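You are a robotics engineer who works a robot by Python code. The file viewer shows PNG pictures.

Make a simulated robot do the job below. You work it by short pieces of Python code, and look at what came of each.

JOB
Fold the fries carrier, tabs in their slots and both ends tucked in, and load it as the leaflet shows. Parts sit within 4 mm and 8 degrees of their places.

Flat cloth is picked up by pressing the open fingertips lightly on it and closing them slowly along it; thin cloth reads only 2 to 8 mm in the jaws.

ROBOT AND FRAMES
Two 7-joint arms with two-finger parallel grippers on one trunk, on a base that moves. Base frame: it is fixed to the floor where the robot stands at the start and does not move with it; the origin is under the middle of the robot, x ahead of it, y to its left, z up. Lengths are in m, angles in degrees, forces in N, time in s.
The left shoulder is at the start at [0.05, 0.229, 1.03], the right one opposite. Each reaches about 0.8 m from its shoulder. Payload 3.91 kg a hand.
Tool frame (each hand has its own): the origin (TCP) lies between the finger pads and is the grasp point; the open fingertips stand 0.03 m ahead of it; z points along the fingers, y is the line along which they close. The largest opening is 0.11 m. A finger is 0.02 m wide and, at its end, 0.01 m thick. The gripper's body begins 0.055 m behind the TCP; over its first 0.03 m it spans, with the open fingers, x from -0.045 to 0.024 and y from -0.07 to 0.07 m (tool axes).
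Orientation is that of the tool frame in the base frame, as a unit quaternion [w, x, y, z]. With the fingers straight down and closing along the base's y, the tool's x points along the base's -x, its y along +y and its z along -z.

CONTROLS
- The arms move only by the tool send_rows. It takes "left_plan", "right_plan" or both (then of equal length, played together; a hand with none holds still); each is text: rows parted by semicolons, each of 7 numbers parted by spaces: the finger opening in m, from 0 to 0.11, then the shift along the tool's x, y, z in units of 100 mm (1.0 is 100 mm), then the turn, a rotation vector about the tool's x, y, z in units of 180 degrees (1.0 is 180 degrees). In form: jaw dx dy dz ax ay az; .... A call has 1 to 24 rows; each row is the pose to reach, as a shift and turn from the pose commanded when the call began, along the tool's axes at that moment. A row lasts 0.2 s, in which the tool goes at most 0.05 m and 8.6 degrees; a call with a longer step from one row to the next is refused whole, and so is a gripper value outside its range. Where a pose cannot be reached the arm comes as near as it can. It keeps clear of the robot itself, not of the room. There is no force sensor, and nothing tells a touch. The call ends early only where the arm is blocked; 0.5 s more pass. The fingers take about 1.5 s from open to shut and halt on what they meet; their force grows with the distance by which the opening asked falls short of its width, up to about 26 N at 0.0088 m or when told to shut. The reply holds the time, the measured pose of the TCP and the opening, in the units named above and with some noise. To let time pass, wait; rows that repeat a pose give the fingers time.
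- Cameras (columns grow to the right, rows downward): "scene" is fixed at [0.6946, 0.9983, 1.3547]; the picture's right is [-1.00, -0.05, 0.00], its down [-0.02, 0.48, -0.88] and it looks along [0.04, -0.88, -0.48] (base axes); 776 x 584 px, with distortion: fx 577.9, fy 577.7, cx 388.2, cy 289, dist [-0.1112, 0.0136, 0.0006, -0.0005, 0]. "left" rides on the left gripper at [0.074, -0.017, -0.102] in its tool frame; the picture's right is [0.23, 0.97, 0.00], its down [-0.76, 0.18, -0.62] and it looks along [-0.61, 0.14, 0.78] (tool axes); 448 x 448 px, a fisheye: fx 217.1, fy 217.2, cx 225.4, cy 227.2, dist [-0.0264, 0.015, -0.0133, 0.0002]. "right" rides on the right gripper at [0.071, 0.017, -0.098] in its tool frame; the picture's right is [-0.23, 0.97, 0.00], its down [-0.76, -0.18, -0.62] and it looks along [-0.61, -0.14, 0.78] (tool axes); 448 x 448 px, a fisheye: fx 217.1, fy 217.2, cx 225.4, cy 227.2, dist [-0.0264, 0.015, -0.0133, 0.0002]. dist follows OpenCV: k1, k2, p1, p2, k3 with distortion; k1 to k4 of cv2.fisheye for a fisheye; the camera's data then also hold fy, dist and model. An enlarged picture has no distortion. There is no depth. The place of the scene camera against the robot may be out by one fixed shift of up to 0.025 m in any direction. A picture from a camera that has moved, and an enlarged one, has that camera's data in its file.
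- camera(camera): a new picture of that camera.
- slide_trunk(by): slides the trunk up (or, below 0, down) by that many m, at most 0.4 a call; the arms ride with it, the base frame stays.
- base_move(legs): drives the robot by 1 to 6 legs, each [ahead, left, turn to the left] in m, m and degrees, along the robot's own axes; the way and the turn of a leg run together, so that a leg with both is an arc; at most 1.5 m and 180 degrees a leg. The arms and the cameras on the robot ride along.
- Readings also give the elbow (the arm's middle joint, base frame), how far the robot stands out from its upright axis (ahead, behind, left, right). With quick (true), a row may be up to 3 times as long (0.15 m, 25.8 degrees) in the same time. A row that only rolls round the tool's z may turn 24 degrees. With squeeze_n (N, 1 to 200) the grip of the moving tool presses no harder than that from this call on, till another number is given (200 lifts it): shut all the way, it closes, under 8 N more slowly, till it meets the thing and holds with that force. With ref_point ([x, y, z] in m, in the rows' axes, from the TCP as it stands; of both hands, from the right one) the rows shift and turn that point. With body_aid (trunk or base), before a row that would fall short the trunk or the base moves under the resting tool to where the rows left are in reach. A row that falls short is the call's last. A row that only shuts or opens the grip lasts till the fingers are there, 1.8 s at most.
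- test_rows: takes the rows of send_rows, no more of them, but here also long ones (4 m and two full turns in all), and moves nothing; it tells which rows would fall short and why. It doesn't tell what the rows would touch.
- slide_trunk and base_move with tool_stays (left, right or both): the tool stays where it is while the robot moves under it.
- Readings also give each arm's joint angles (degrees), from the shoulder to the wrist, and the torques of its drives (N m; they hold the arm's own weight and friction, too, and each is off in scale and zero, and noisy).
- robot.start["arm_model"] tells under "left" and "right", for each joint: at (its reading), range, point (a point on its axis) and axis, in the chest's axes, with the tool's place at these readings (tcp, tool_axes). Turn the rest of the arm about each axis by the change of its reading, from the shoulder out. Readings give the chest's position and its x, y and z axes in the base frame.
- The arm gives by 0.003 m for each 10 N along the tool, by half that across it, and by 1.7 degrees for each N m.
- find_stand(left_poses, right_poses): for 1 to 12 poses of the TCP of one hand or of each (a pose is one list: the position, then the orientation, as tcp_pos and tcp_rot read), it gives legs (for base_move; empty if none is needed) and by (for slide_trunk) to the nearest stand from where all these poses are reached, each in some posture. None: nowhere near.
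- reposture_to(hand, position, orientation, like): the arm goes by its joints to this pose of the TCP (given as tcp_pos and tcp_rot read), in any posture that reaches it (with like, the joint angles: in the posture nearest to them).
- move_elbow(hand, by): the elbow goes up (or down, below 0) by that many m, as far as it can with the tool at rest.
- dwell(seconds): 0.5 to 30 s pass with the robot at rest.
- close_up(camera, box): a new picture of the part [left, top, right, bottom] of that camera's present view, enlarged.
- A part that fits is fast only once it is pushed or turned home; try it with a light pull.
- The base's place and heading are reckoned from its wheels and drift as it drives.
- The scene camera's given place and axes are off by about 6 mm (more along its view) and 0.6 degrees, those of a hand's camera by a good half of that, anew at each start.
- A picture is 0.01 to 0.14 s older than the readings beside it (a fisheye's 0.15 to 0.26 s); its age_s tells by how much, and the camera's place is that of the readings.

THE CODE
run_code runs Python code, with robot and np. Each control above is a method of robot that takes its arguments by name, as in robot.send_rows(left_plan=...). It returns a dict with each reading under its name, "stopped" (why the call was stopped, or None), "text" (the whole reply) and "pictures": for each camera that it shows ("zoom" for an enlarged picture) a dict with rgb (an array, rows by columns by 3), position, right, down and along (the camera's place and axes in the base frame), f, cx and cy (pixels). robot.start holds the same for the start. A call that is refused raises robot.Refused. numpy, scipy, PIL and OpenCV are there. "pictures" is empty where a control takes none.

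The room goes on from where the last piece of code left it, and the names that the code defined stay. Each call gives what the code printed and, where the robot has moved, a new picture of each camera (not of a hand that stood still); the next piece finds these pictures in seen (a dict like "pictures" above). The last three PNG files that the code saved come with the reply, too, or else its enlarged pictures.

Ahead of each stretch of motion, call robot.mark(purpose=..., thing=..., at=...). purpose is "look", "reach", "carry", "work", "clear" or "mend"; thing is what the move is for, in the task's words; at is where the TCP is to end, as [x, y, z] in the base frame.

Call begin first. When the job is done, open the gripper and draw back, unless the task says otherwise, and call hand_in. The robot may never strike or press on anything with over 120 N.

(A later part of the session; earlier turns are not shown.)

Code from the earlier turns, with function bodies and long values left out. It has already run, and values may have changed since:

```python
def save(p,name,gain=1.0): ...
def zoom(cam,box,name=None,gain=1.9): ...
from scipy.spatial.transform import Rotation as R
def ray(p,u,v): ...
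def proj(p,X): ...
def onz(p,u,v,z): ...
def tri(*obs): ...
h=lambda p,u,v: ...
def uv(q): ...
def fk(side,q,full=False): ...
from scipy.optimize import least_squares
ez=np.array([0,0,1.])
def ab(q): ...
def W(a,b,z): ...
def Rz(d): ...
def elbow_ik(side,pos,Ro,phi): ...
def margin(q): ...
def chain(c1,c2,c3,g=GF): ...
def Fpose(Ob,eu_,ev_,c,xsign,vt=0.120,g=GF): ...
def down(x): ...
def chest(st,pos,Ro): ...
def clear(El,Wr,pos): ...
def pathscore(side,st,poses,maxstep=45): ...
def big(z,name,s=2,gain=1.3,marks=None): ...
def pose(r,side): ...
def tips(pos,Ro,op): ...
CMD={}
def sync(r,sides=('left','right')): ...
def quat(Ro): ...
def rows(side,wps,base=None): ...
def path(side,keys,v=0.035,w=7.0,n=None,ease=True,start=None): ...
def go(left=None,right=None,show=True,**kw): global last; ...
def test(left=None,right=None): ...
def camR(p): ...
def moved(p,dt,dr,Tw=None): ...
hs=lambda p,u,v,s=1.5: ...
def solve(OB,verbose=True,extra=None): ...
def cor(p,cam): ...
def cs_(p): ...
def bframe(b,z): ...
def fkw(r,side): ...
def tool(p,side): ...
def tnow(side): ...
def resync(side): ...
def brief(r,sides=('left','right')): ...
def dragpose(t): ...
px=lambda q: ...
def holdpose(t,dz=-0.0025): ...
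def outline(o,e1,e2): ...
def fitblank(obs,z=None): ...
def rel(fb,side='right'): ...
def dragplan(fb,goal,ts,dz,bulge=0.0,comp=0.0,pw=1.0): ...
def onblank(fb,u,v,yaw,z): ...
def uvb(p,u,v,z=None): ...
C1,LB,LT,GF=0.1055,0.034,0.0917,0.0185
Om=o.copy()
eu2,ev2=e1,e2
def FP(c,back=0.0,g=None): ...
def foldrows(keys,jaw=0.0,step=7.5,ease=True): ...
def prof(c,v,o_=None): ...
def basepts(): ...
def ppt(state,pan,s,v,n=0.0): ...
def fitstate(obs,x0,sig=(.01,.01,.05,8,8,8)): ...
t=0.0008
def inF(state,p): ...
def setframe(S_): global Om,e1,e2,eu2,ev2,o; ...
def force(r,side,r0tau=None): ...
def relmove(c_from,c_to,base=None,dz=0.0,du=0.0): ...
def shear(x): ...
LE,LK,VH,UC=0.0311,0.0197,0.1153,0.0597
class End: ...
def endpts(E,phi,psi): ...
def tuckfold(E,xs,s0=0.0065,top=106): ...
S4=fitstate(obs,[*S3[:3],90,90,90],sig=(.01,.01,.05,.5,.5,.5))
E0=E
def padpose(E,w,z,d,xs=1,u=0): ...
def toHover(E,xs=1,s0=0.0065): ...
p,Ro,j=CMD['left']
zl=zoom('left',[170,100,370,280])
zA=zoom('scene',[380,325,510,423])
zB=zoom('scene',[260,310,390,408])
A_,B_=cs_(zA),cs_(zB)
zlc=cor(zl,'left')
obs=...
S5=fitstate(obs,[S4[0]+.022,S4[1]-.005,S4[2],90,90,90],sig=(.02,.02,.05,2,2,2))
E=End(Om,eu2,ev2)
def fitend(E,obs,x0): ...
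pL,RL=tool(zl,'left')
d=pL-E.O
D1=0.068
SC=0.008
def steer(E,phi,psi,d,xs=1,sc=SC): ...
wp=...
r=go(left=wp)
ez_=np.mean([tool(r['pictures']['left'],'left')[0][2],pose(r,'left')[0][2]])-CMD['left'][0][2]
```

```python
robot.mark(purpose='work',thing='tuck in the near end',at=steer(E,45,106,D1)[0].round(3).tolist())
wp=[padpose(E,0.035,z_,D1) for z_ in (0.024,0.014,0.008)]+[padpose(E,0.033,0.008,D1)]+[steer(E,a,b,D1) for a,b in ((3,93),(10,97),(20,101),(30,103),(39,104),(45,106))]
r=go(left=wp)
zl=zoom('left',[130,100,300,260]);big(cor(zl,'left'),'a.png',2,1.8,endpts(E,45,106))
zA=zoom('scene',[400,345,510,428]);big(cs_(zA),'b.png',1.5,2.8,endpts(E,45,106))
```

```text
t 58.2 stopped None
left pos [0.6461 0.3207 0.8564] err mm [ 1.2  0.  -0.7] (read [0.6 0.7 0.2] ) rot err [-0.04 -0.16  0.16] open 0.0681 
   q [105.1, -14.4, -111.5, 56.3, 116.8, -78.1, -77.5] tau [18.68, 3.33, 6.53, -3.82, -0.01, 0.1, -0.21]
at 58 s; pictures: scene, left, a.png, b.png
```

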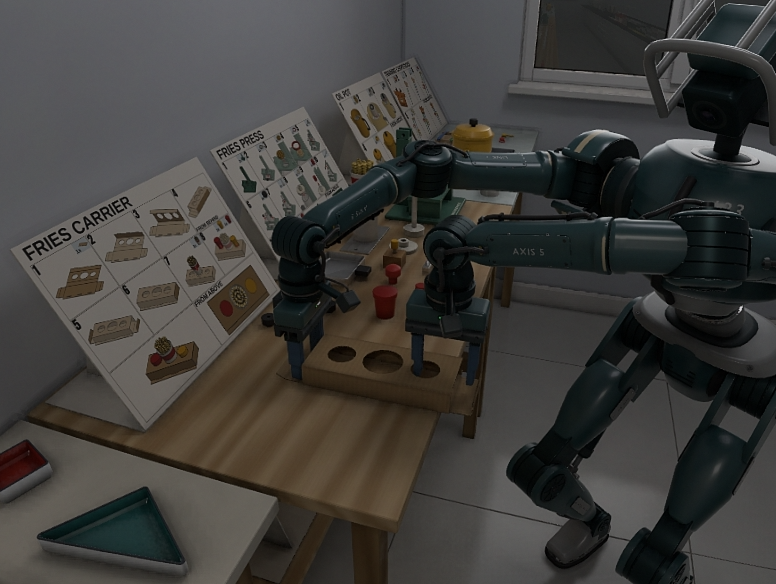

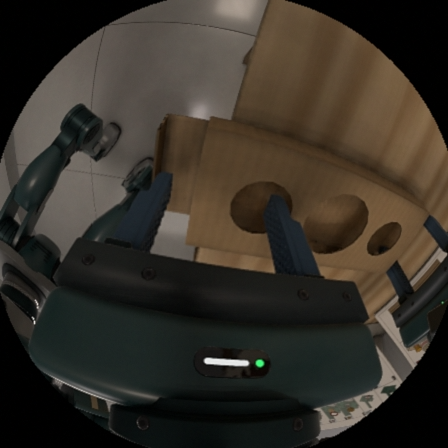

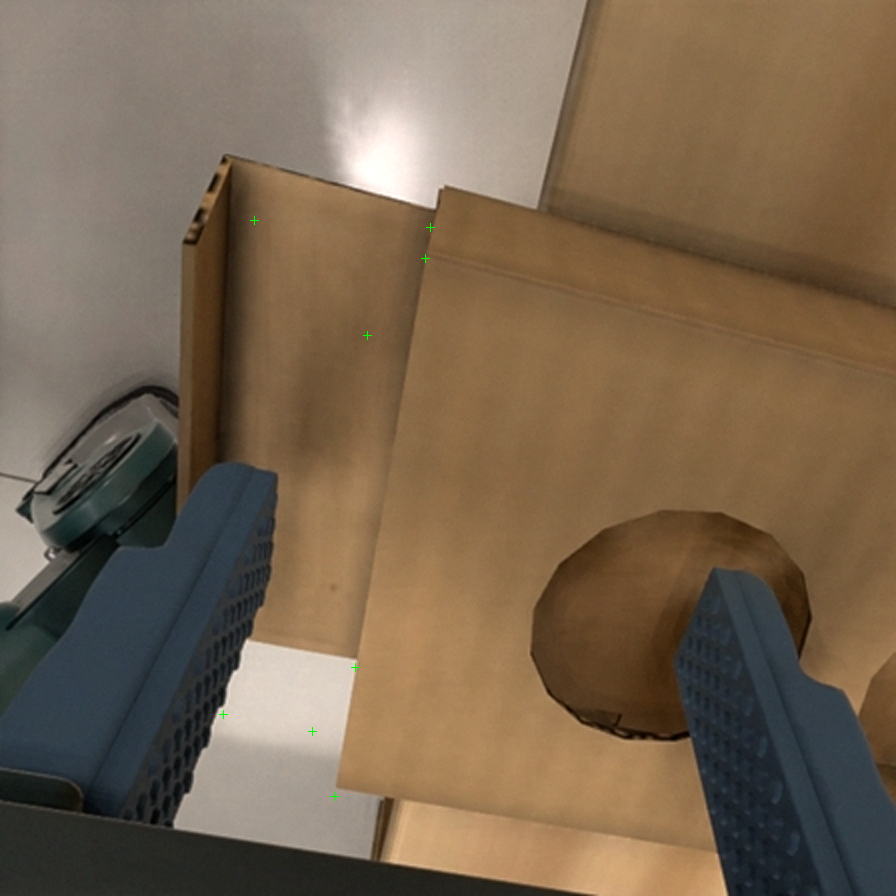

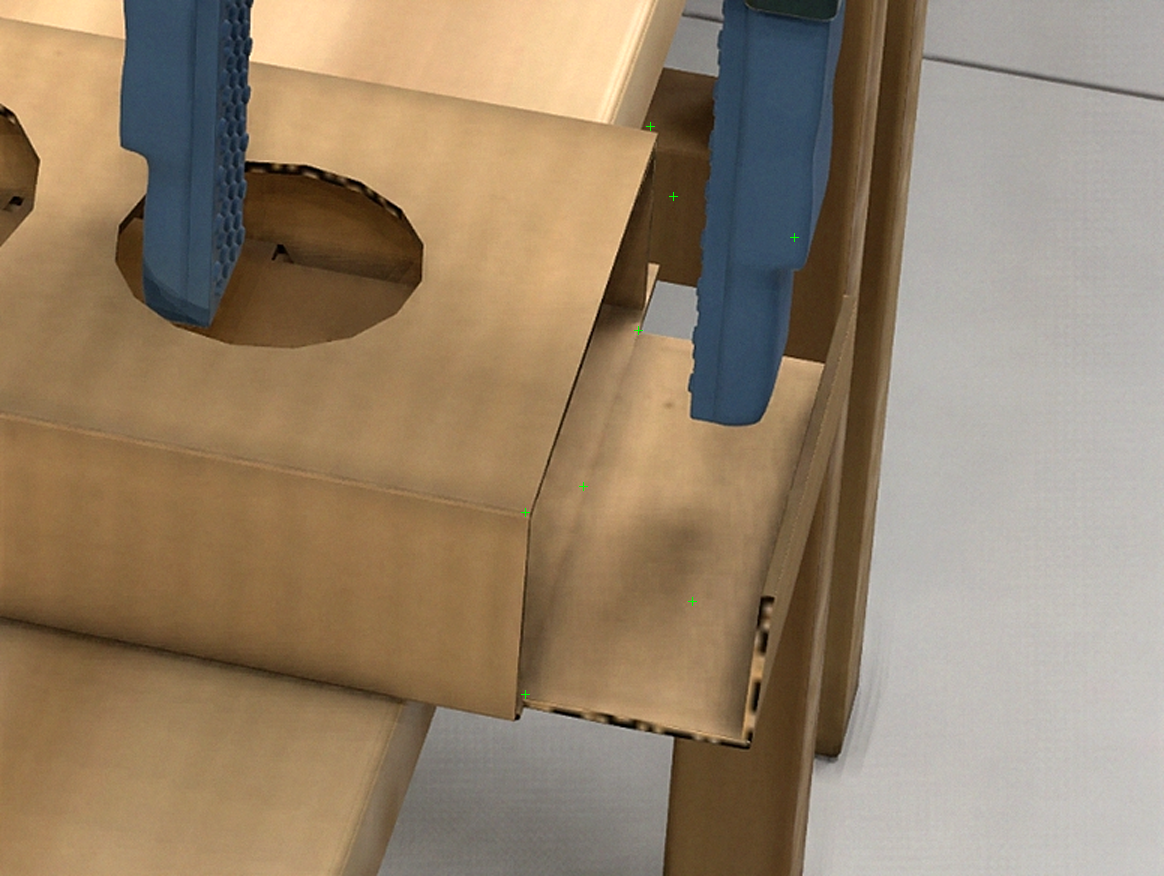

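```python
A_=cs_(zA);zlc=cor(zl,'left')
obs=[(('T',0,.1142,-t),hs(A_,530,513),2),(('B',0,.1142,-t),hs(A_,516,719),2),(('T',LT,.1142,-t),hs(A_,657,133),2),(('S',0,.115,t),hs(A_,660,265),2),
(('T',0,.1142,-t),h(zlc,426,256),6),(('B',0,.1142,-t),h(zlc,444,186),6),(('T',LT,.1142,-t),h(zlc,337,789),6)]
S6=fitstate(obs,[*S5[:3],90,90,90],sig=(.005,.005,.004,1,1,1));setframe(S6);E5=E;E=End(Om,eu2,ev2);print((E.O-E5.O)@eu2,(E.O-E5.O)@ev2)
fitend(E,[((0,0,.0428),hs(A_,748,742),2),((LK,0,.0348),hs(A_,767,598),2),((LK,0,-.0348),hs(A_,848,296),3),((0,0,.0428),h(zlc,228,158),6),((LK,0,.0348),h(zlc,190,243),6)],[0,90])
q,e=tri(hs(A_,690,418),h(zlc,277,473));d=q-E.O;print('pad corner w,z,u',d@E.out,d[2],d@eu2,e)
d=CMD['left'][0]-E.O;print('cmd',d@E.out+D1/2,d[2]-0.03)
```

```text
state [0.7249 0.2419] 76.8 [90.4 89.6 90. ] sd [0.0003 0.0005] 0.17 [0.7 0.6 1. ]
res [ 0.2  0.5 -0.  -0.7 -1.   0.1  0.5  0.2 -0.6 -0.2 -0.5  0.4 -0.6 -0. ]
0.0012478738738194366 0.0008720783578831065
phi,psi [ 0.1 91.7] +- [0.6 1.2] res [ 1.4  0.9  0.2 -0.8 -0.3  0.3 -0.8  0.3 -0.5  0.7] tip w,z 31.3 19.8
pad corner w,z,u 0.01457801653162365 0.02710568429506177 0.009090616582891078 [np.float64(0.0001134043222712998), np.float64(0.00011340432227135125)]
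cmd 0.014509843187807368 0.026569193622583837
at 58 s; pictures: none, as the robot has not moved
```

```python
d2=lambda a:np.array([np.cos(np.radians(a)),np.sin(np.radians(a))])
def cup2(phi,psi,beta,d):
    n1=d2(phi-90);n2=d2(phi+psi-90);c5=LE*d2(phi);n=d2(beta+90)
    L_=np.linalg.solve(np.array([n1,n2]),[t,t+n2@c5-d*(n2@n)]);U=L_+d*n
    return L_,U,L_@d2(phi),(U-c5)@d2(phi+psi),c5+LK*d2(phi+psi)+t*n2
def Lpose(E,L_,beta,d,xs=1):
    q=np.array(L_)+d/2*d2(beta+90)+0.03*d2(beta);return (E.P(*q),E.Rt(beta,xs),d)
def cup(E,phi,psi,beta,d,off=(0,0)): return Lpose(E,cup2(phi,psi,beta,d)[0]+np.array(off),beta,d)
DC=0.017
for c in [(0,92,-10),(2,97,-9),(12,101,-3),(24,103,5),(36,105,13),(45,107,19),(52,109,23),(58,109,26),(62,108,27),(65,107,28)]:
    L_,U,sL,sU,tp=cup2(*c,DC);print(c,'L',(L_*1000).round(1),'U',(U*1000).round(1),'sL %.1f sU %.1f'%(sL*1000,sU*1000),'tip',(tp*1000).round(1),'clr %.1f'%(1000*(U[0]-(0.0348-U[1])*np.tan(np.radians(c[2])))+1.1))
p,Ro,j=CMD['left']
def tipc(E,w,z,beta,d): return (E.P(*(np.array([w,z])+0.03*d2(beta))),E.Rt(beta,1),d)
pre=cup(E,0,92,-10,DC,(0.012,-0.003))
lift=[(p+0.006*ez,Ro,j),(p+0.02*ez,Ro,j)]
wp=lift+path('left',[tipc(E,0.005,0.058,78,0.06),tipc(E,0.05,0.055,45,0.02),tipc(E,0.06,0.025,10,DC),pre],start=lift[-1],v=0.02,w=8)
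st1=[cup(E,*c,DC,off) for c,off in [((0,92,-10),(0.004,-0.002)),((0,96,-10),(0,-0.001)),((5,99,-7),(0,0)),((14,101,-2),(0,0)),((24,103,5),(0,0)),((34,105,12),(0,0)),((42,107,17),(0,0)),((45,107.5,19),(0,0))]]
print(len(wp),test(left=wp[::2]+[wp[-1]]+st1))
```

```text
(0, 92, -10) L [28.4 -0.8] U [31.3 15.9] sL 28.4 sU 15.9 tip [31.2 19.7] clr 35.8
(2, 97, -9) L [26.7  0.1] U [29.4 16.9] sL 26.7 sU 15.9 tip [28.8 20.7] clr 33.3
(12, 101, -3) L [24.1  4.3] U [25.  21.3] sL 24.5 sU 15.8 tip [23.5 24.9] clr 26.8
(24, 103, 5) L [21.2  8.6] U [19.7 25.5] sL 22.9 sU 15.5 tip [17.2 28.9] clr 20.0
(36, 105, 13) L [17.7 11.9] U [13.9 28.4] sL 21.3 sU 15.2 tip [10.4 31.3] clr 13.5
(45, 107, 19) L [14.7 13.6] U [ 9.2 29.7] sL 20.1 sU 14.9 tip [ 5.  31.9] clr 8.6
(52, 109, 23) L [12.2 14.4] U [ 5.6 30. ] sL 18.9 sU 14.6 tip [ 0.8 31.7] clr 4.7
(58, 109, 26) L [10.3 15.1] U [ 2.9 30.3] sL 18.2 sU 14.1 tip [-2.5 31.6] clr 1.8
(62, 108, 27) L [ 9.1 15.5] U [ 1.4 30.6] sL 17.9 sU 13.5 tip [-4.7 31.7] clr 0.4
(65, 107, 28) L [ 8.2 15.8] U [ 0.3 30.8] sL 17.8 sU 13.1 tip [-6.3 31.7] clr -0.8
17 every row is in reach
at 58 s; pictures: scene
```

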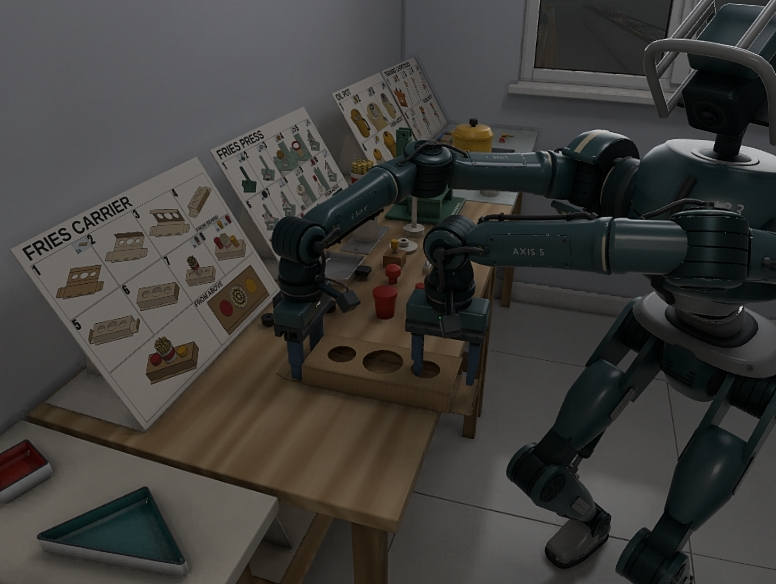

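```python
DC=0.015
for c in [(0,92,-10),(0,97,-10),(24,103,5),(45,107,19),(52,109,23),(58,109,26),(62,108,27)]:
    L_,U,sL,sU,tp=cup2(*c,DC);print(c,'L',(L_*1000).round(1),'U',(U*1000).round(1),'sL %.1f sU %.1f'%(sL*1000,sU*1000),'tip',(tp*1000).round(1),'clr %.1f'%(1000*(U[0]-(0.0348-U[1])*np.tan(np.radians(c[2])))+1.1))
pre=cup(E,0,92,-10,DC,(0.006,-0.002))
wp=lift+path('left',[tipc(E,0.005,0.058,78,0.06),tipc(E,0.05,0.055,45,0.02),tipc(E,0.056,0.022,8,DC),pre],start=lift[-1],v=0.02,w=8)
robot.mark(purpose='mend',thing='near end flap of the fries carrier, new approach',at=pre[0].round(3).tolist())
r=go(left=wp)
zl=zoom('left',[150,100,310,260]);big(cor(zl,'left'),'a.png',2,1.8,endpts(E,0,92))
zA=zoom('scene',[420,345,530,428]);big(cs_(zA),'b.png',1.5,2.8,endpts(E,0,92)+tips(*CMD['left']))
```

```text
(0, 92, -10) L [28.8 -0.8] U [31.4 14. ] sL 28.8 sU 14.0 tip [31.2 19.7] clr 36.2
(0, 97, -10) L [27.6 -0.8] U [30.2 14. ] sL 27.6 sU 14.0 tip [29.5 19.7] clr 35.0
(24, 103, 5) L [22.2  9. ] U [20.9 24. ] sL 23.9 sU 13.6 tip [17.2 28.9] clr 21.0
(45, 107, 19) L [15.8 14.6] U [10.9 28.8] sL 21.5 sU 13.0 tip [ 5.  31.9] clr 9.9
(52, 109, 23) L [13.2 15.6] U [ 7.3 29.4] sL 20.4 sU 12.8 tip [ 0.8 31.7] clr 6.2
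(58, 109, 26) L [11.2 16.4] U [ 4.6 29.9] sL 19.9 sU 12.3 tip [-2.5 31.6] clr 3.4
(62, 108, 27) L [ 9.9 16.9] U [ 3.1 30.3] sL 19.6 sU 11.8 tip [-4.7 31.7] clr 1.9
t 62.0 stopped None
left pos [0.5636 0.3413 0.7984] err mm [ 1.3 -0.1 -1.4] (read [ 0.3 -0.1 -0. ] ) rot err [ 0.22 -0.03  0.01] open 0.0155 
   q [42.9, 31.7, -87.5, 106.4, -82.3, -31.4, 37.1] tau [12.87, -0.43, 7.25, 5.0, -0.54, -0.5, -0.19]
at 62 s; pictures: scene, left, a.png, b.png
```

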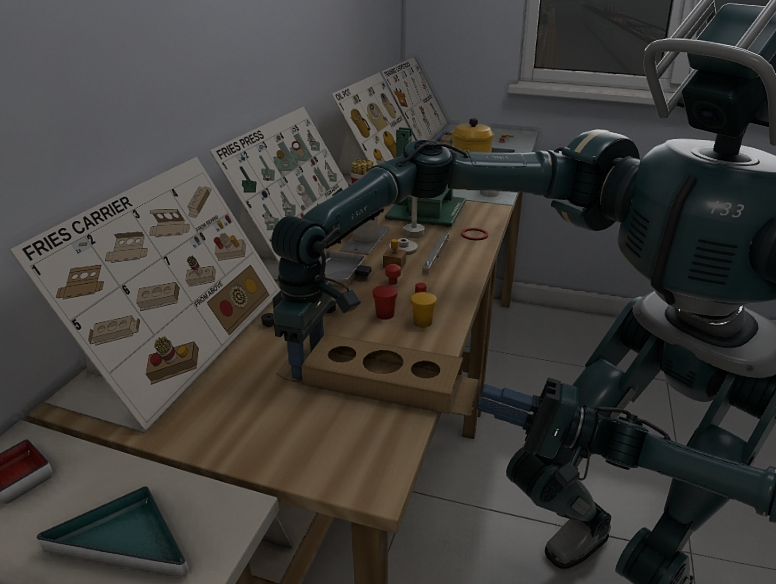

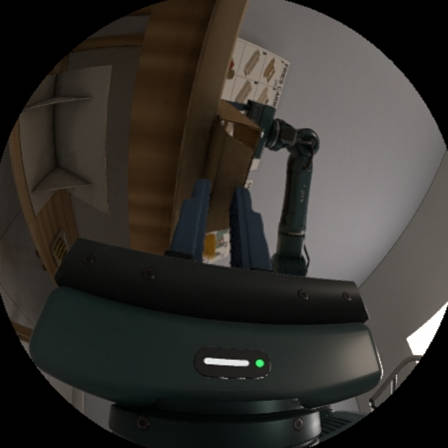

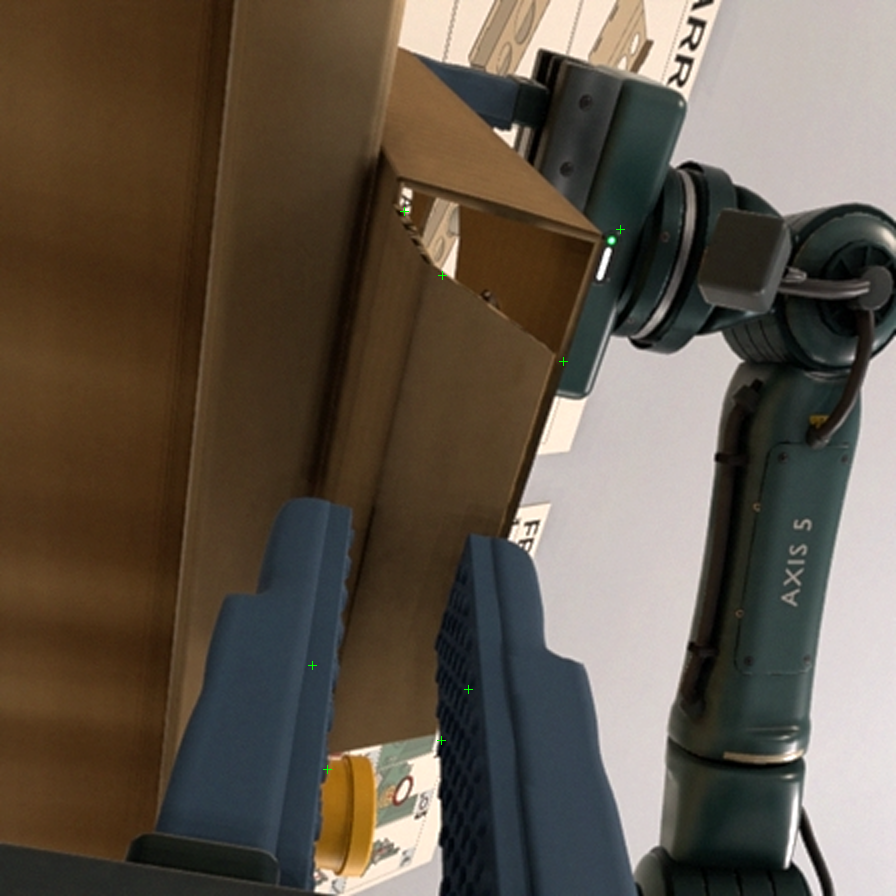

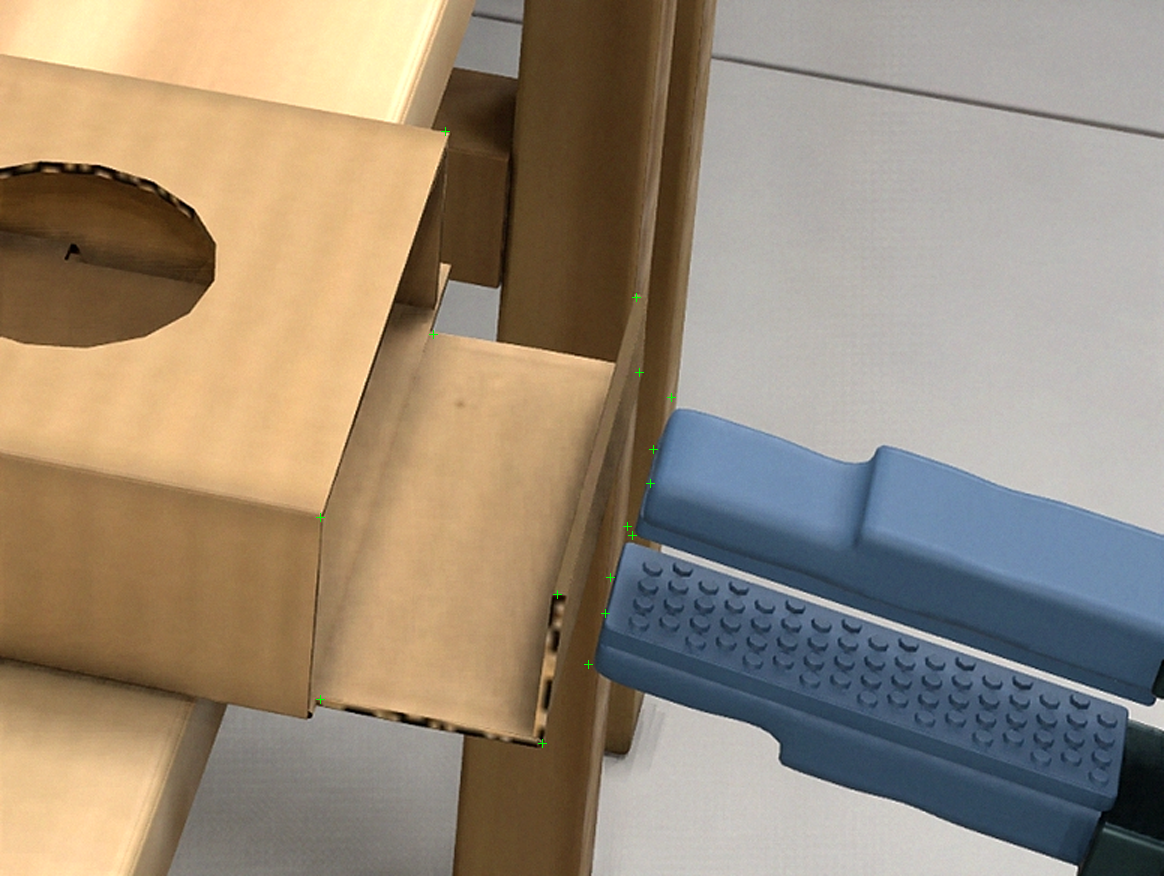

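```python
def stroke1(E): return [cup(E,*c,DC,off) for c,off in [((0,92,-10),(0.001,-0.002)),((0,98,-10),(0,-0.001)),((4,100,-8),(0,0)),((12,102,-3),(0,0)),((22,103,4),(0,0)),((32,105,11),(0,0)),((41,107,16.5),(0,0)),((45,107.5,19),(0,0))]]
wp=stroke1(E)
robot.mark(purpose='work',thing='tuck in the near end',at=wp[-1][0].round(3).tolist())
r=go(left=wp)
zl=zoom('left',[170,100,310,240]);big(cor(zl,'left'),'a.png',2,1.8,endpts(E,45,107.5))
zA=zoom('scene',[420,345,530,428]);big(cs_(zA),'b.png',1.5,2.8,endpts(E,45,107.5))
```

```text
t 64.2 stopped None
left pos [0.5844 0.3347 0.8305] err mm [-1.4 -1.1 -1.4] (read [-1.2  1.5 -1.2] ) rot err [ 0.36  0.11 -0.04] open 0.0155 
   q [77.6, 28.1, -104.1, 117.0, -3.7, -38.6, -4.4] tau [15.32, -1.42, 10.3, 0.93, -0.92, 0.2, -0.15]
at 64 s; pictures: scene, left, a.png, b.png
```

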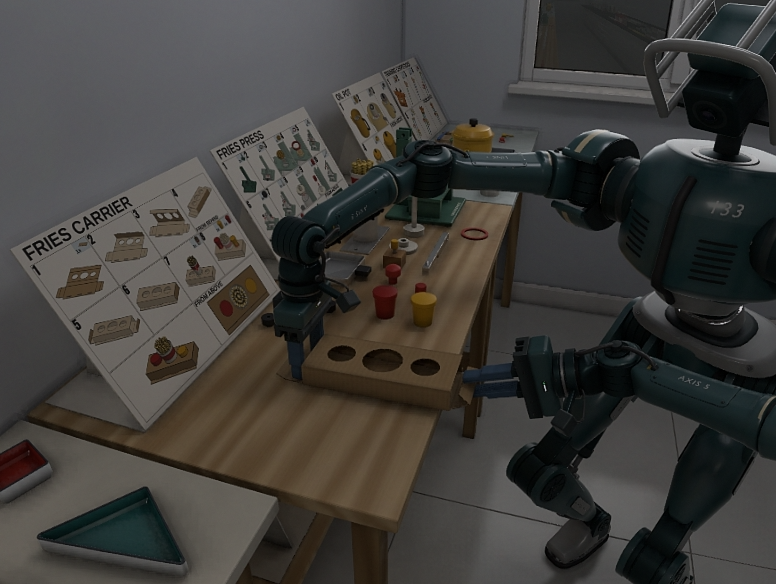

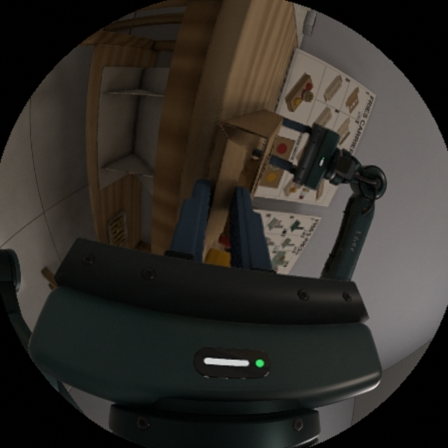

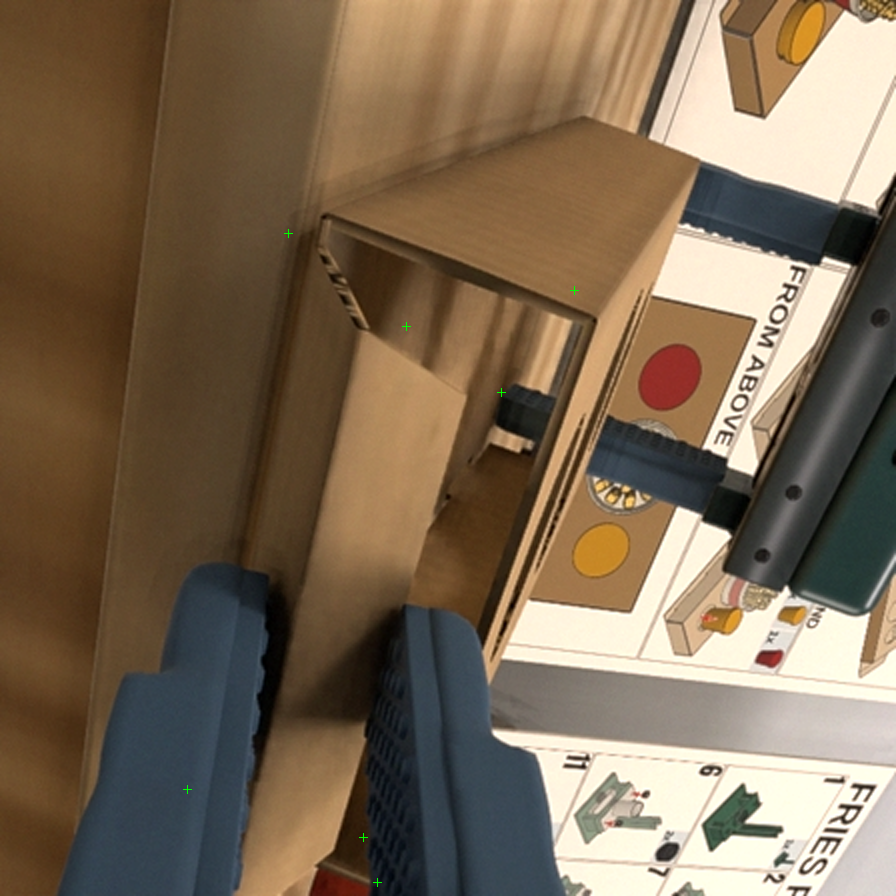

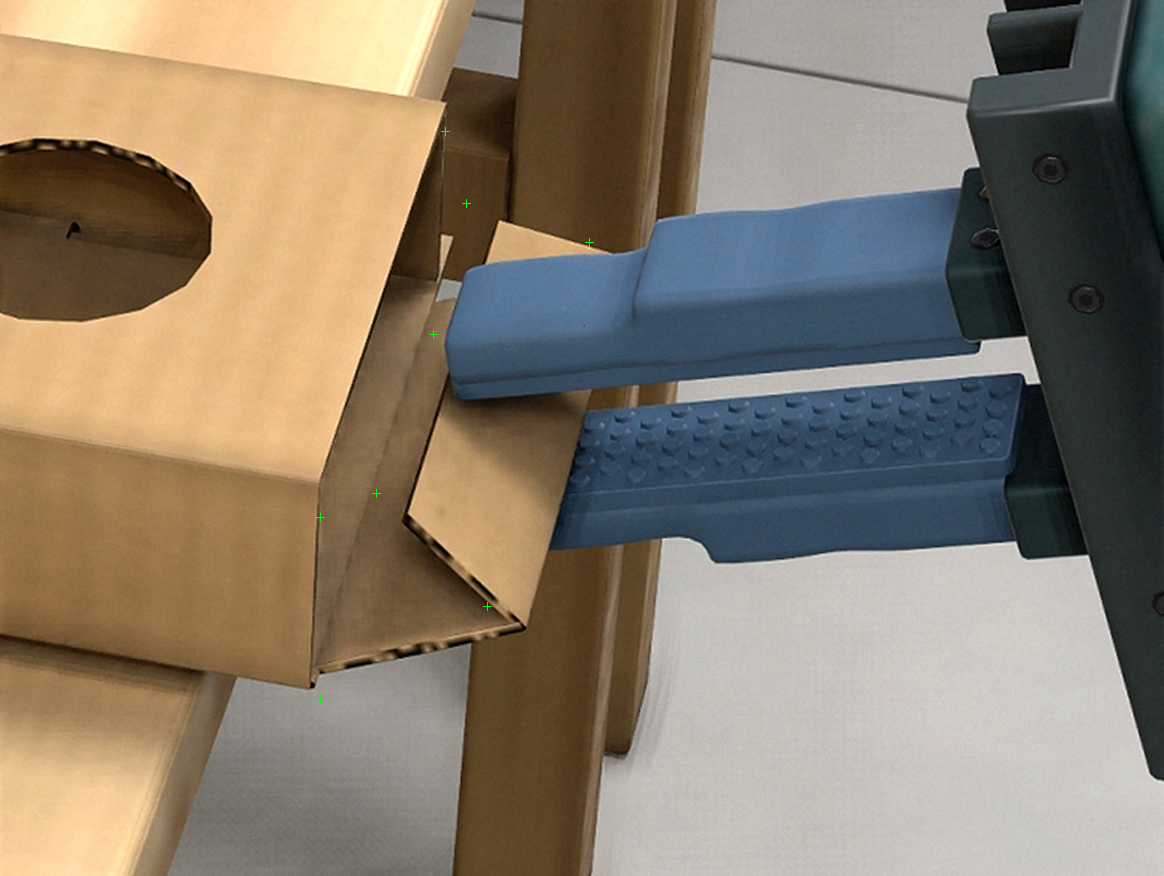

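```python
def fitall(E,obs,x0,sig=(.003,.003,.008,30,30),verbose=True):
    """x: du,dw,dz(lift at this end),phi,psi ; pts: ('box',w,z,u) or ('tuck',sl,n,u)"""
    def pt(x,p):
        q=(E.P(*p[1:]) if p[0]=='box' else E.tuck(x[3],x[4],*p[1:]))-E.O
        q=R.from_rotvec(np.cross(E.out,ez)*x[2]/0.23).apply(q)
        return E.O+q+x[0]*E.eu+x[1]*E.out+x[2]*ez
    x0=np.array(x0,float);cams=list({id(o[1][0]):0 for o in obs if o[1][0]['position'][2]<1.2})
    def f(y):
        x=y[:5];out=[]
        for p,(c,u,v),sg in obs:
            sh=y[5:8] if c['position'][2]<1.2 else 0
            out.append((proj(c,pt(x,p)-sh)[0]-(u,v))/sg)
        return np.r_[np.concatenate(out),(x-x0)/np.array(sig),y[5:]/0.001]
    s=least_squares(f,np.r_[x0,0,0,0],x_scale=np.r_[sig,.001,.001,.001]);sd=np.sqrt(np.diag(np.linalg.inv(s.jac.T@s.jac)));x=s.x
    tip=E.tuck(x[3],x[4],LK,t)-E.O
    print('du,dw,dz',(x[:3]*1000).round(1),'phi,psi',x[3:5].round(1),'sd',(sd[:3]*1000).round(1),sd[3:5].round(1),'cam',(x[5:]*1000).round(1),'\nres',s.fun[:-8].round(1),'tip',round(1000*tip@E.out,1),round(1000*tip[2],1));return x
A_=cs_(zA);zlc=cor(zl,'left')
TB=('box',-.0011,.0348,.0466);TF=('box',-.0011,.0348,-.0466);BB=('box',-.0011,-.0004,.0466);LIP=('box',-.0003,.0008,-.0597)
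x=fitall(E,[(TB,hs(A_,319,482),2),(TF,hs(A_,446,102),2),(BB,hs(A_,311,688),2),(LIP,hs(A_,453,236),2),(('tuck',0,t,.0428),hs(A_,526,626),2),(('tuck',LK,t,.0348),hs(A_,408,512),1.5),(('tuck',LK,t,-.0348),hs(A_,499,221),1.5),
(TB,h(zlc,598,318),3),(BB,h(zlc,326,213),3),(('tuck',0,t,.0428),h(zlc,362,330),3),(('tuck',LK,t,.0348),h(zlc,467,396),3)],[0,0,.004,30,115])
```

```text
du,dw,dz [-1.4 -0.2  4.1] phi,psi [ 27.6 127.4] sd [0.8 0.2 0.7] [0.6 1. ] cam [-0.4 -0.4  0.3] 
res [-0.6  1.4 -1.2  0.1 -0.9 -0.2  0.2  0.5  0.3 -2.1  1.4  0.3  0.1  0.4  0.9 -1.8 -0.5  0.3  0.6  1.2 -1.   0.5] tip 10.0 23.4
at 64 s; pictures: none, as the robot has not moved
```

```python
p,Ro,j=CMD['left']
robot.mark(purpose='mend',thing='hold the fries carrier firmly and reset the near tuck',at=tipc(E,0.038,0.050,80,0.034)[0].round(3).tolist())
k0=[(p+0.004*E.out-0.003*ez,Ro,j),(p+0.013*E.out-0.008*ez,Ro,j),(p+0.026*E.out-0.008*ez,Ro,j)]
wl=k0+path('left',[tipc(E,0.058,0.032,42,0.02),tipc(E,0.038,0.050,80,0.034)],start=k0[-1],v=0.02,w=8)
pr_,Rr_,jr=CMD['right'];VG=-0.015
def gripbox(v,ztip,jaw,xs=1): return (Om+UC*eu2+v*ev2+(0.03+ztip)*ez,down(xs*ev2),jaw)
a=pr_.copy();a[2]=0.834;b=pr_-0.005*ev2;b[2]=0.85;c_=pr_-0.005*ev2;c_[2]=0.878
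wr=[(pr_,Rr_,jr)]*3+[(a,Rr_,jr),(b,Rr_,jr),(c_,Rr_,jr)]
wr+=path('right',[gripbox(-0.09,0.052,0.09),gripbox(VG,0.046,0.11)],start=wr[-1],v=0.03)
print(len(wl),len(wr),test(left=wl+[wl[-1]]*max(0,len(wr)-len(wl)),right=wr+[wr[-1]]*max(0,len(wl)-len(wr))))
r=go(left=wl,right=wr)
zl=zoom('left',[150,100,350,280]);big(zl,'a.png',2,1.8)
zA=zoom('scene',[400,345,510,428]);big(zA,'b.png',1.5,2.8)
zB=zoom('scene',[260,320,390,418]);big(zB,'c.png',1.5,2.4)
```

```text
13 12 every row is in reach
t 68.1 stopped None
left pos [0.5848 0.3368 0.8795] err mm [ 0.5  0.6 -0.5] (read [-0.   0.8  0.3] ) rot err [ 0.28  0.06 -0.2 ] open 0.0336 
   q [115.8, 2.1, -113.8, 88.3, 113.8, -61.5, -65.3] tau [17.15, 3.7, 8.19, -4.19, -0.13, 0.18, -0.14]
right pos [0.7534 0.297  0.8771] err mm [0.2 0.4 0.6] (read [-0.4 -0.2  0.5] ) rot err [ 0.06 -0.09 -0.03] open 0.11 
   q [104.0, 36.0, -105.8, 79.1, -77.6, 84.9, -86.3] tau [13.13, -1.2, 5.9, -2.17, 0.07, -0.06, -0.07]
at 68 s; pictures: scene, right, left, a.png, b.png, c.png
```

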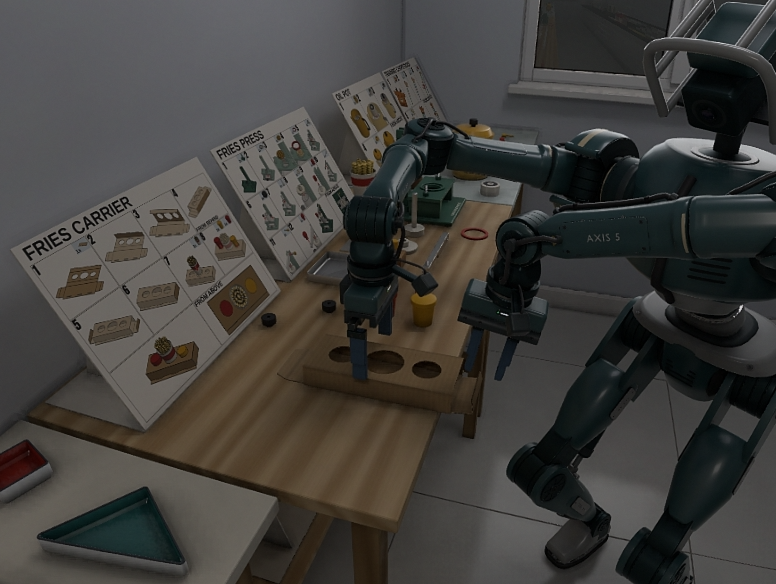

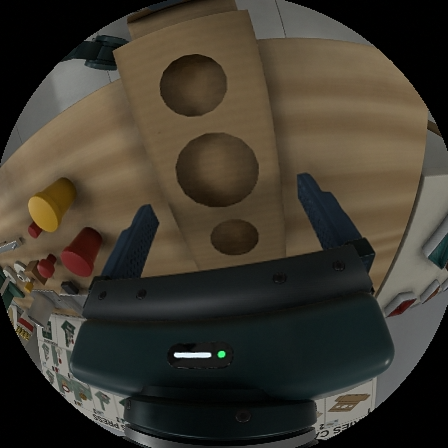

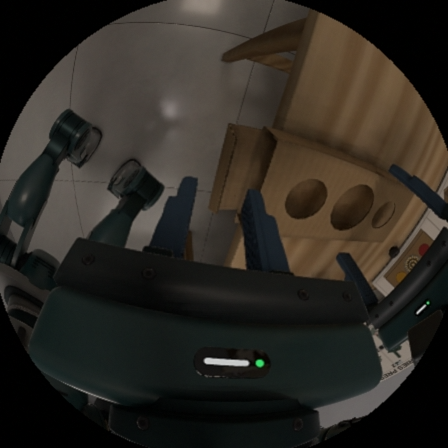

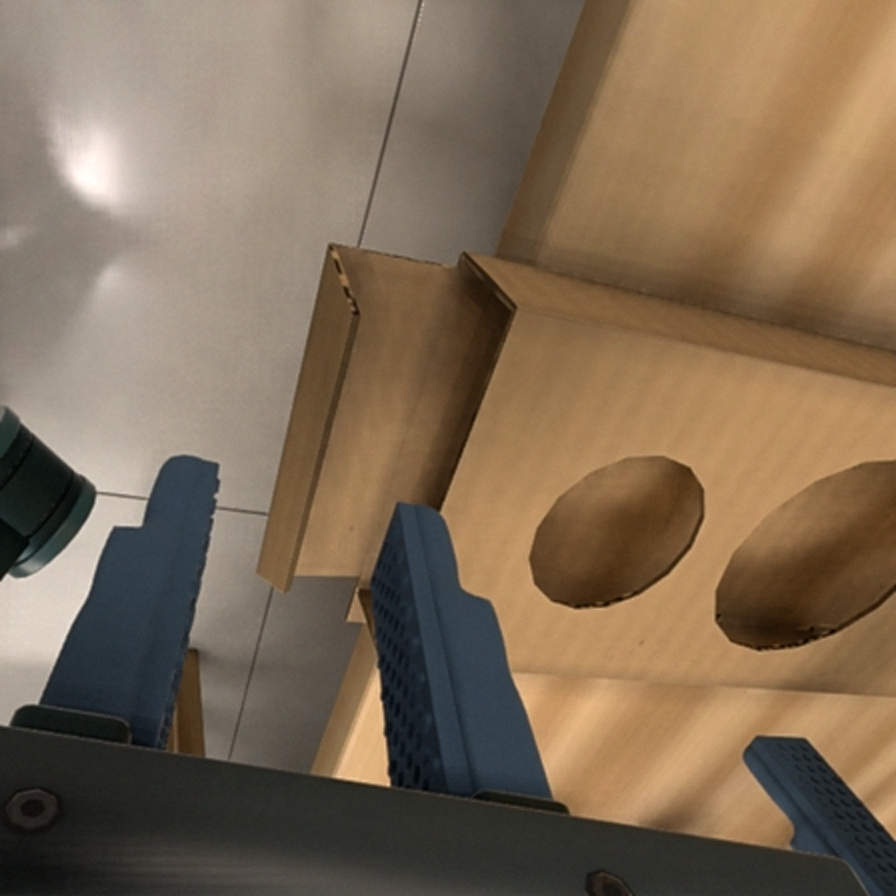

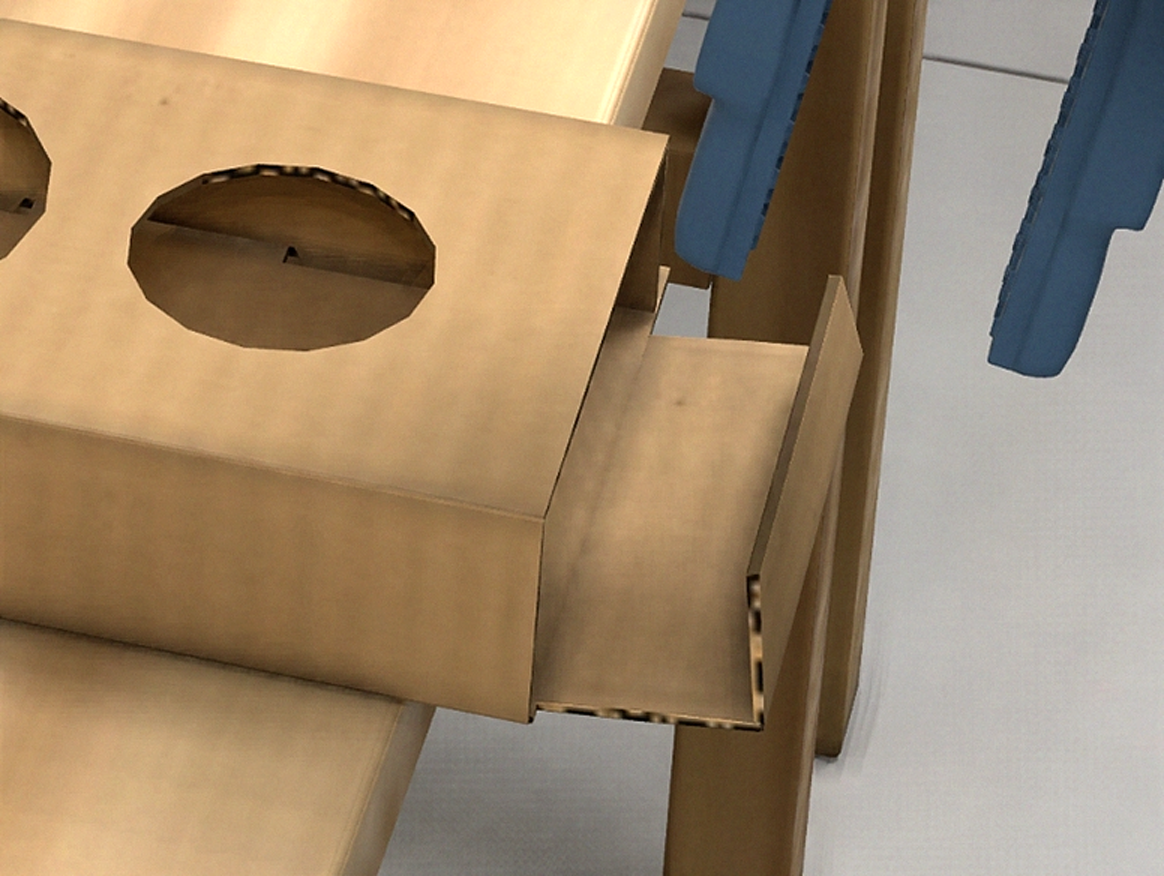

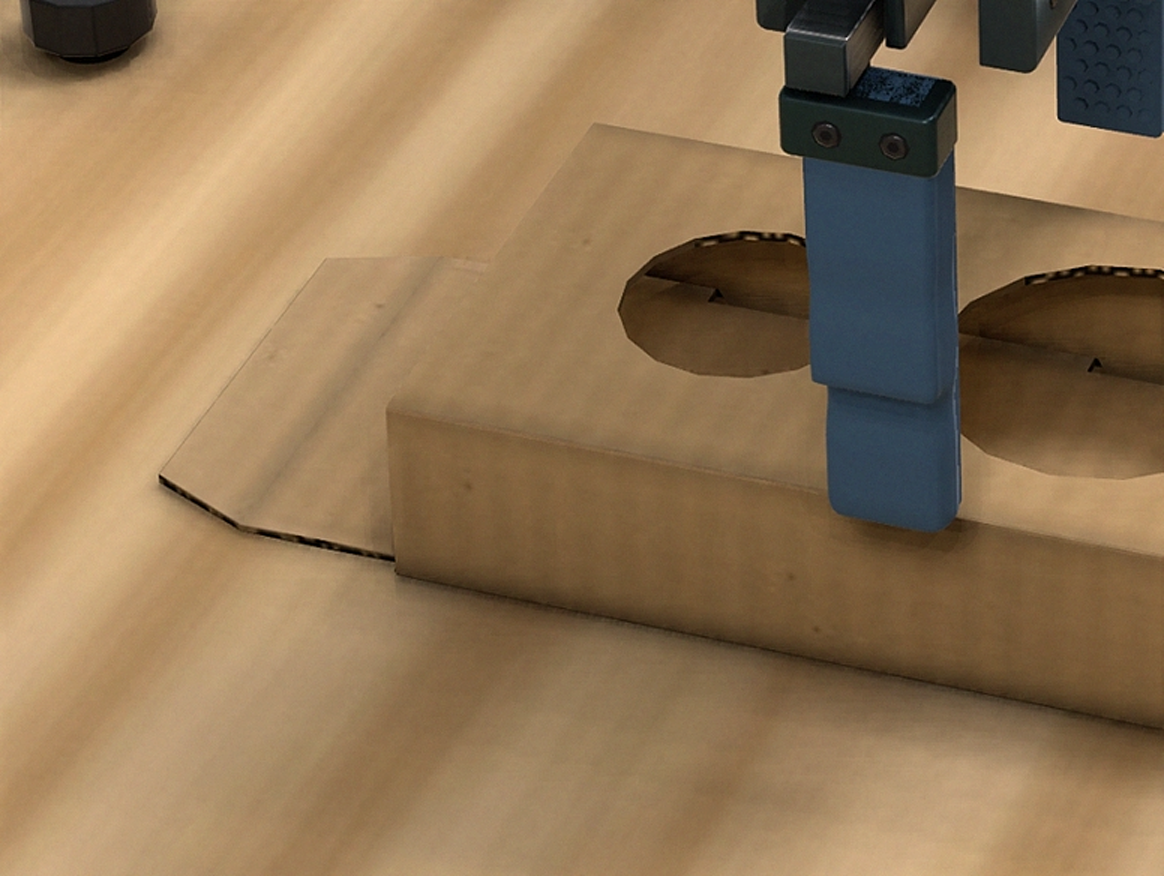

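```python
A_,B_=cs_(zA),cs_(zB);zlc=cor(zl,'left')
obs=[(('T',0,.1142,-t),hs(A_,545,517),2),(('B',0,.1142,-t),hs(A_,529,722),2),(('T',LT,.1142,-t),hs(A_,670,135),2),(('S',0,.115,t),hs(A_,670,267),2),
(('T',0,-.1142,-t),hs(B_,387,406),2),(('B',0,-.1142,-t),hs(B_,395,574),2),(('T',LT,-.1142,-t),hs(B_,594,124),2),
(('T',0,.1142,-t),h(zlc,516,309),6),(('B',0,.1142,-t),h(zlc,463,252),6)]
S7=fitstate(obs,[*S6[:3],90,90,90],sig=(.005,.005,.01,1,1,1));setframe(S7);E6=E;E=End(Om,eu2,ev2);print((E.O-E6.O)@eu2,(E.O-E6.O)@ev2)
x=fitall(E,[(TB,hs(A_,545,517),2),(TF,hs(A_,670,135),2),(BB,hs(A_,529,722),2),(LIP,hs(A_,670,267),2),(('tuck',0,t,.0428),hs(A_,764,726),2),(('tuck',LK,t,.0348),hs(A_,759,576),1.5),(('tuck',LK,t,-.0348),hs(A_,841,276),1.5),(('tuck',0,t,-.0428),hs(A_,863,352),2),
(TB,h(zlc,516,309),3),(BB,h(zlc,463,252),3),(('tuck',0,t,.0428),h(zlc,329,245),3),(('tuck',LK,t,.0348),h(zlc,353,317),3),(('tuck',LK,t,-.0348),h(zlc,283,592),3)],[0,0,0,8,105],sig=(.002,.002,.0003,30,30))
```

```text
state [0.7231 0.2423] 76.73 [90.5 89.4 90. ] sd [0.0002 0.0003] 0.12 [0.6 0.6 1. ]
res [-0.7 -0.1 -0.4 -0.7 -1.3 -0.   1.   0.4  0.5  1.   1.7  0.3 -0.1  0.2  0.7 -0.1  0.5  0.2]
0.0001048574902407844 0.0017478990189444246
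du,dw,dz [-0.4 -0.1 -0.1] phi,psi [ 6.9 95.1] sd [0.5 0.2 0.3] [0.6 1.1] cam [ 0.8 -0.1  0.4] 
res [-1.4  1.2 -1.3 -0.7 -0.6 -0.5  0.9  0.   1.9 -0.1  0.4 -1.  -0.4  0.4  0.9  0.9  1.  -0.9  0.3  0.6 -0.4  0.4  0.   0.3  0.1  0.1] tip 27.6 23.2
at 68 s; pictures: none, as the robot has not moved
```

```python
robot.mark(purpose='reach',thing='fries carrier, held across its middle, and its near end flap',at=gripbox(VG,0.0013,0.09)[0].round(3).tolist())
pre=cup(E,7,95,-2,DC,(0.006,-0.002))
wl=path('left',[tipc(E,0.058,0.036,42,0.02),tipc(E,0.052,0.018,12,DC),pre],v=0.02,w=8)
wr=[gripbox(VG,z_,0.11) for z_ in (0.038,0.022,0.008,0.002,0.0015,0.0015)]+[gripbox(VG,0.0015,0.08)]*5+[gripbox(VG,-0.001,0.08),gripbox(VG,-0.003,0.08)]
print(len(wl),len(wr))
r=go(left=wl,right=wr,squeeze_n=14)
zl=zoom('left',[150,100,310,260]);big(zl,'a.png',2,1.8)
zA=zoom('scene',[420,345,530,428]);big(cs_(zA),'b.png',1.5,2.8,endpts(E,7,95)+tips(*CMD['left']))
zB=zoom('scene',[290,320,420,418]);big(zB,'c.png',1.5,2.4)
```

```text
12 13
t 71.0 stopped None
left pos [0.5633 0.3401 0.8084] err mm [ 1.4 -1.6  0.8] (read [-0.6 -0.1  0.6] ) rot err [-0.02  0.07  0.03] open 0.0153 
   q [52.3, 33.4, -93.5, 112.6, -57.2, -32.6, 20.4] tau [12.96, 0.28, 7.9, 4.47, -0.55, -0.28, -0.26]
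right pos [0.7506 0.2969 0.8323] err mm [-0.8  0.   4.8] (read [-1.4 -1.   7.4] ) rot err [ 0.08 -0.06  0.03] open 0.0946 
   q [101.3, 35.8, -108.9, 79.9, -78.7, 79.6, -85.7] tau [8.98, -1.8, 3.79, -1.91, -0.09, -0.38, -0.11]
at 71 s; pictures: scene, right, left, a.png, b.png, c.png
```

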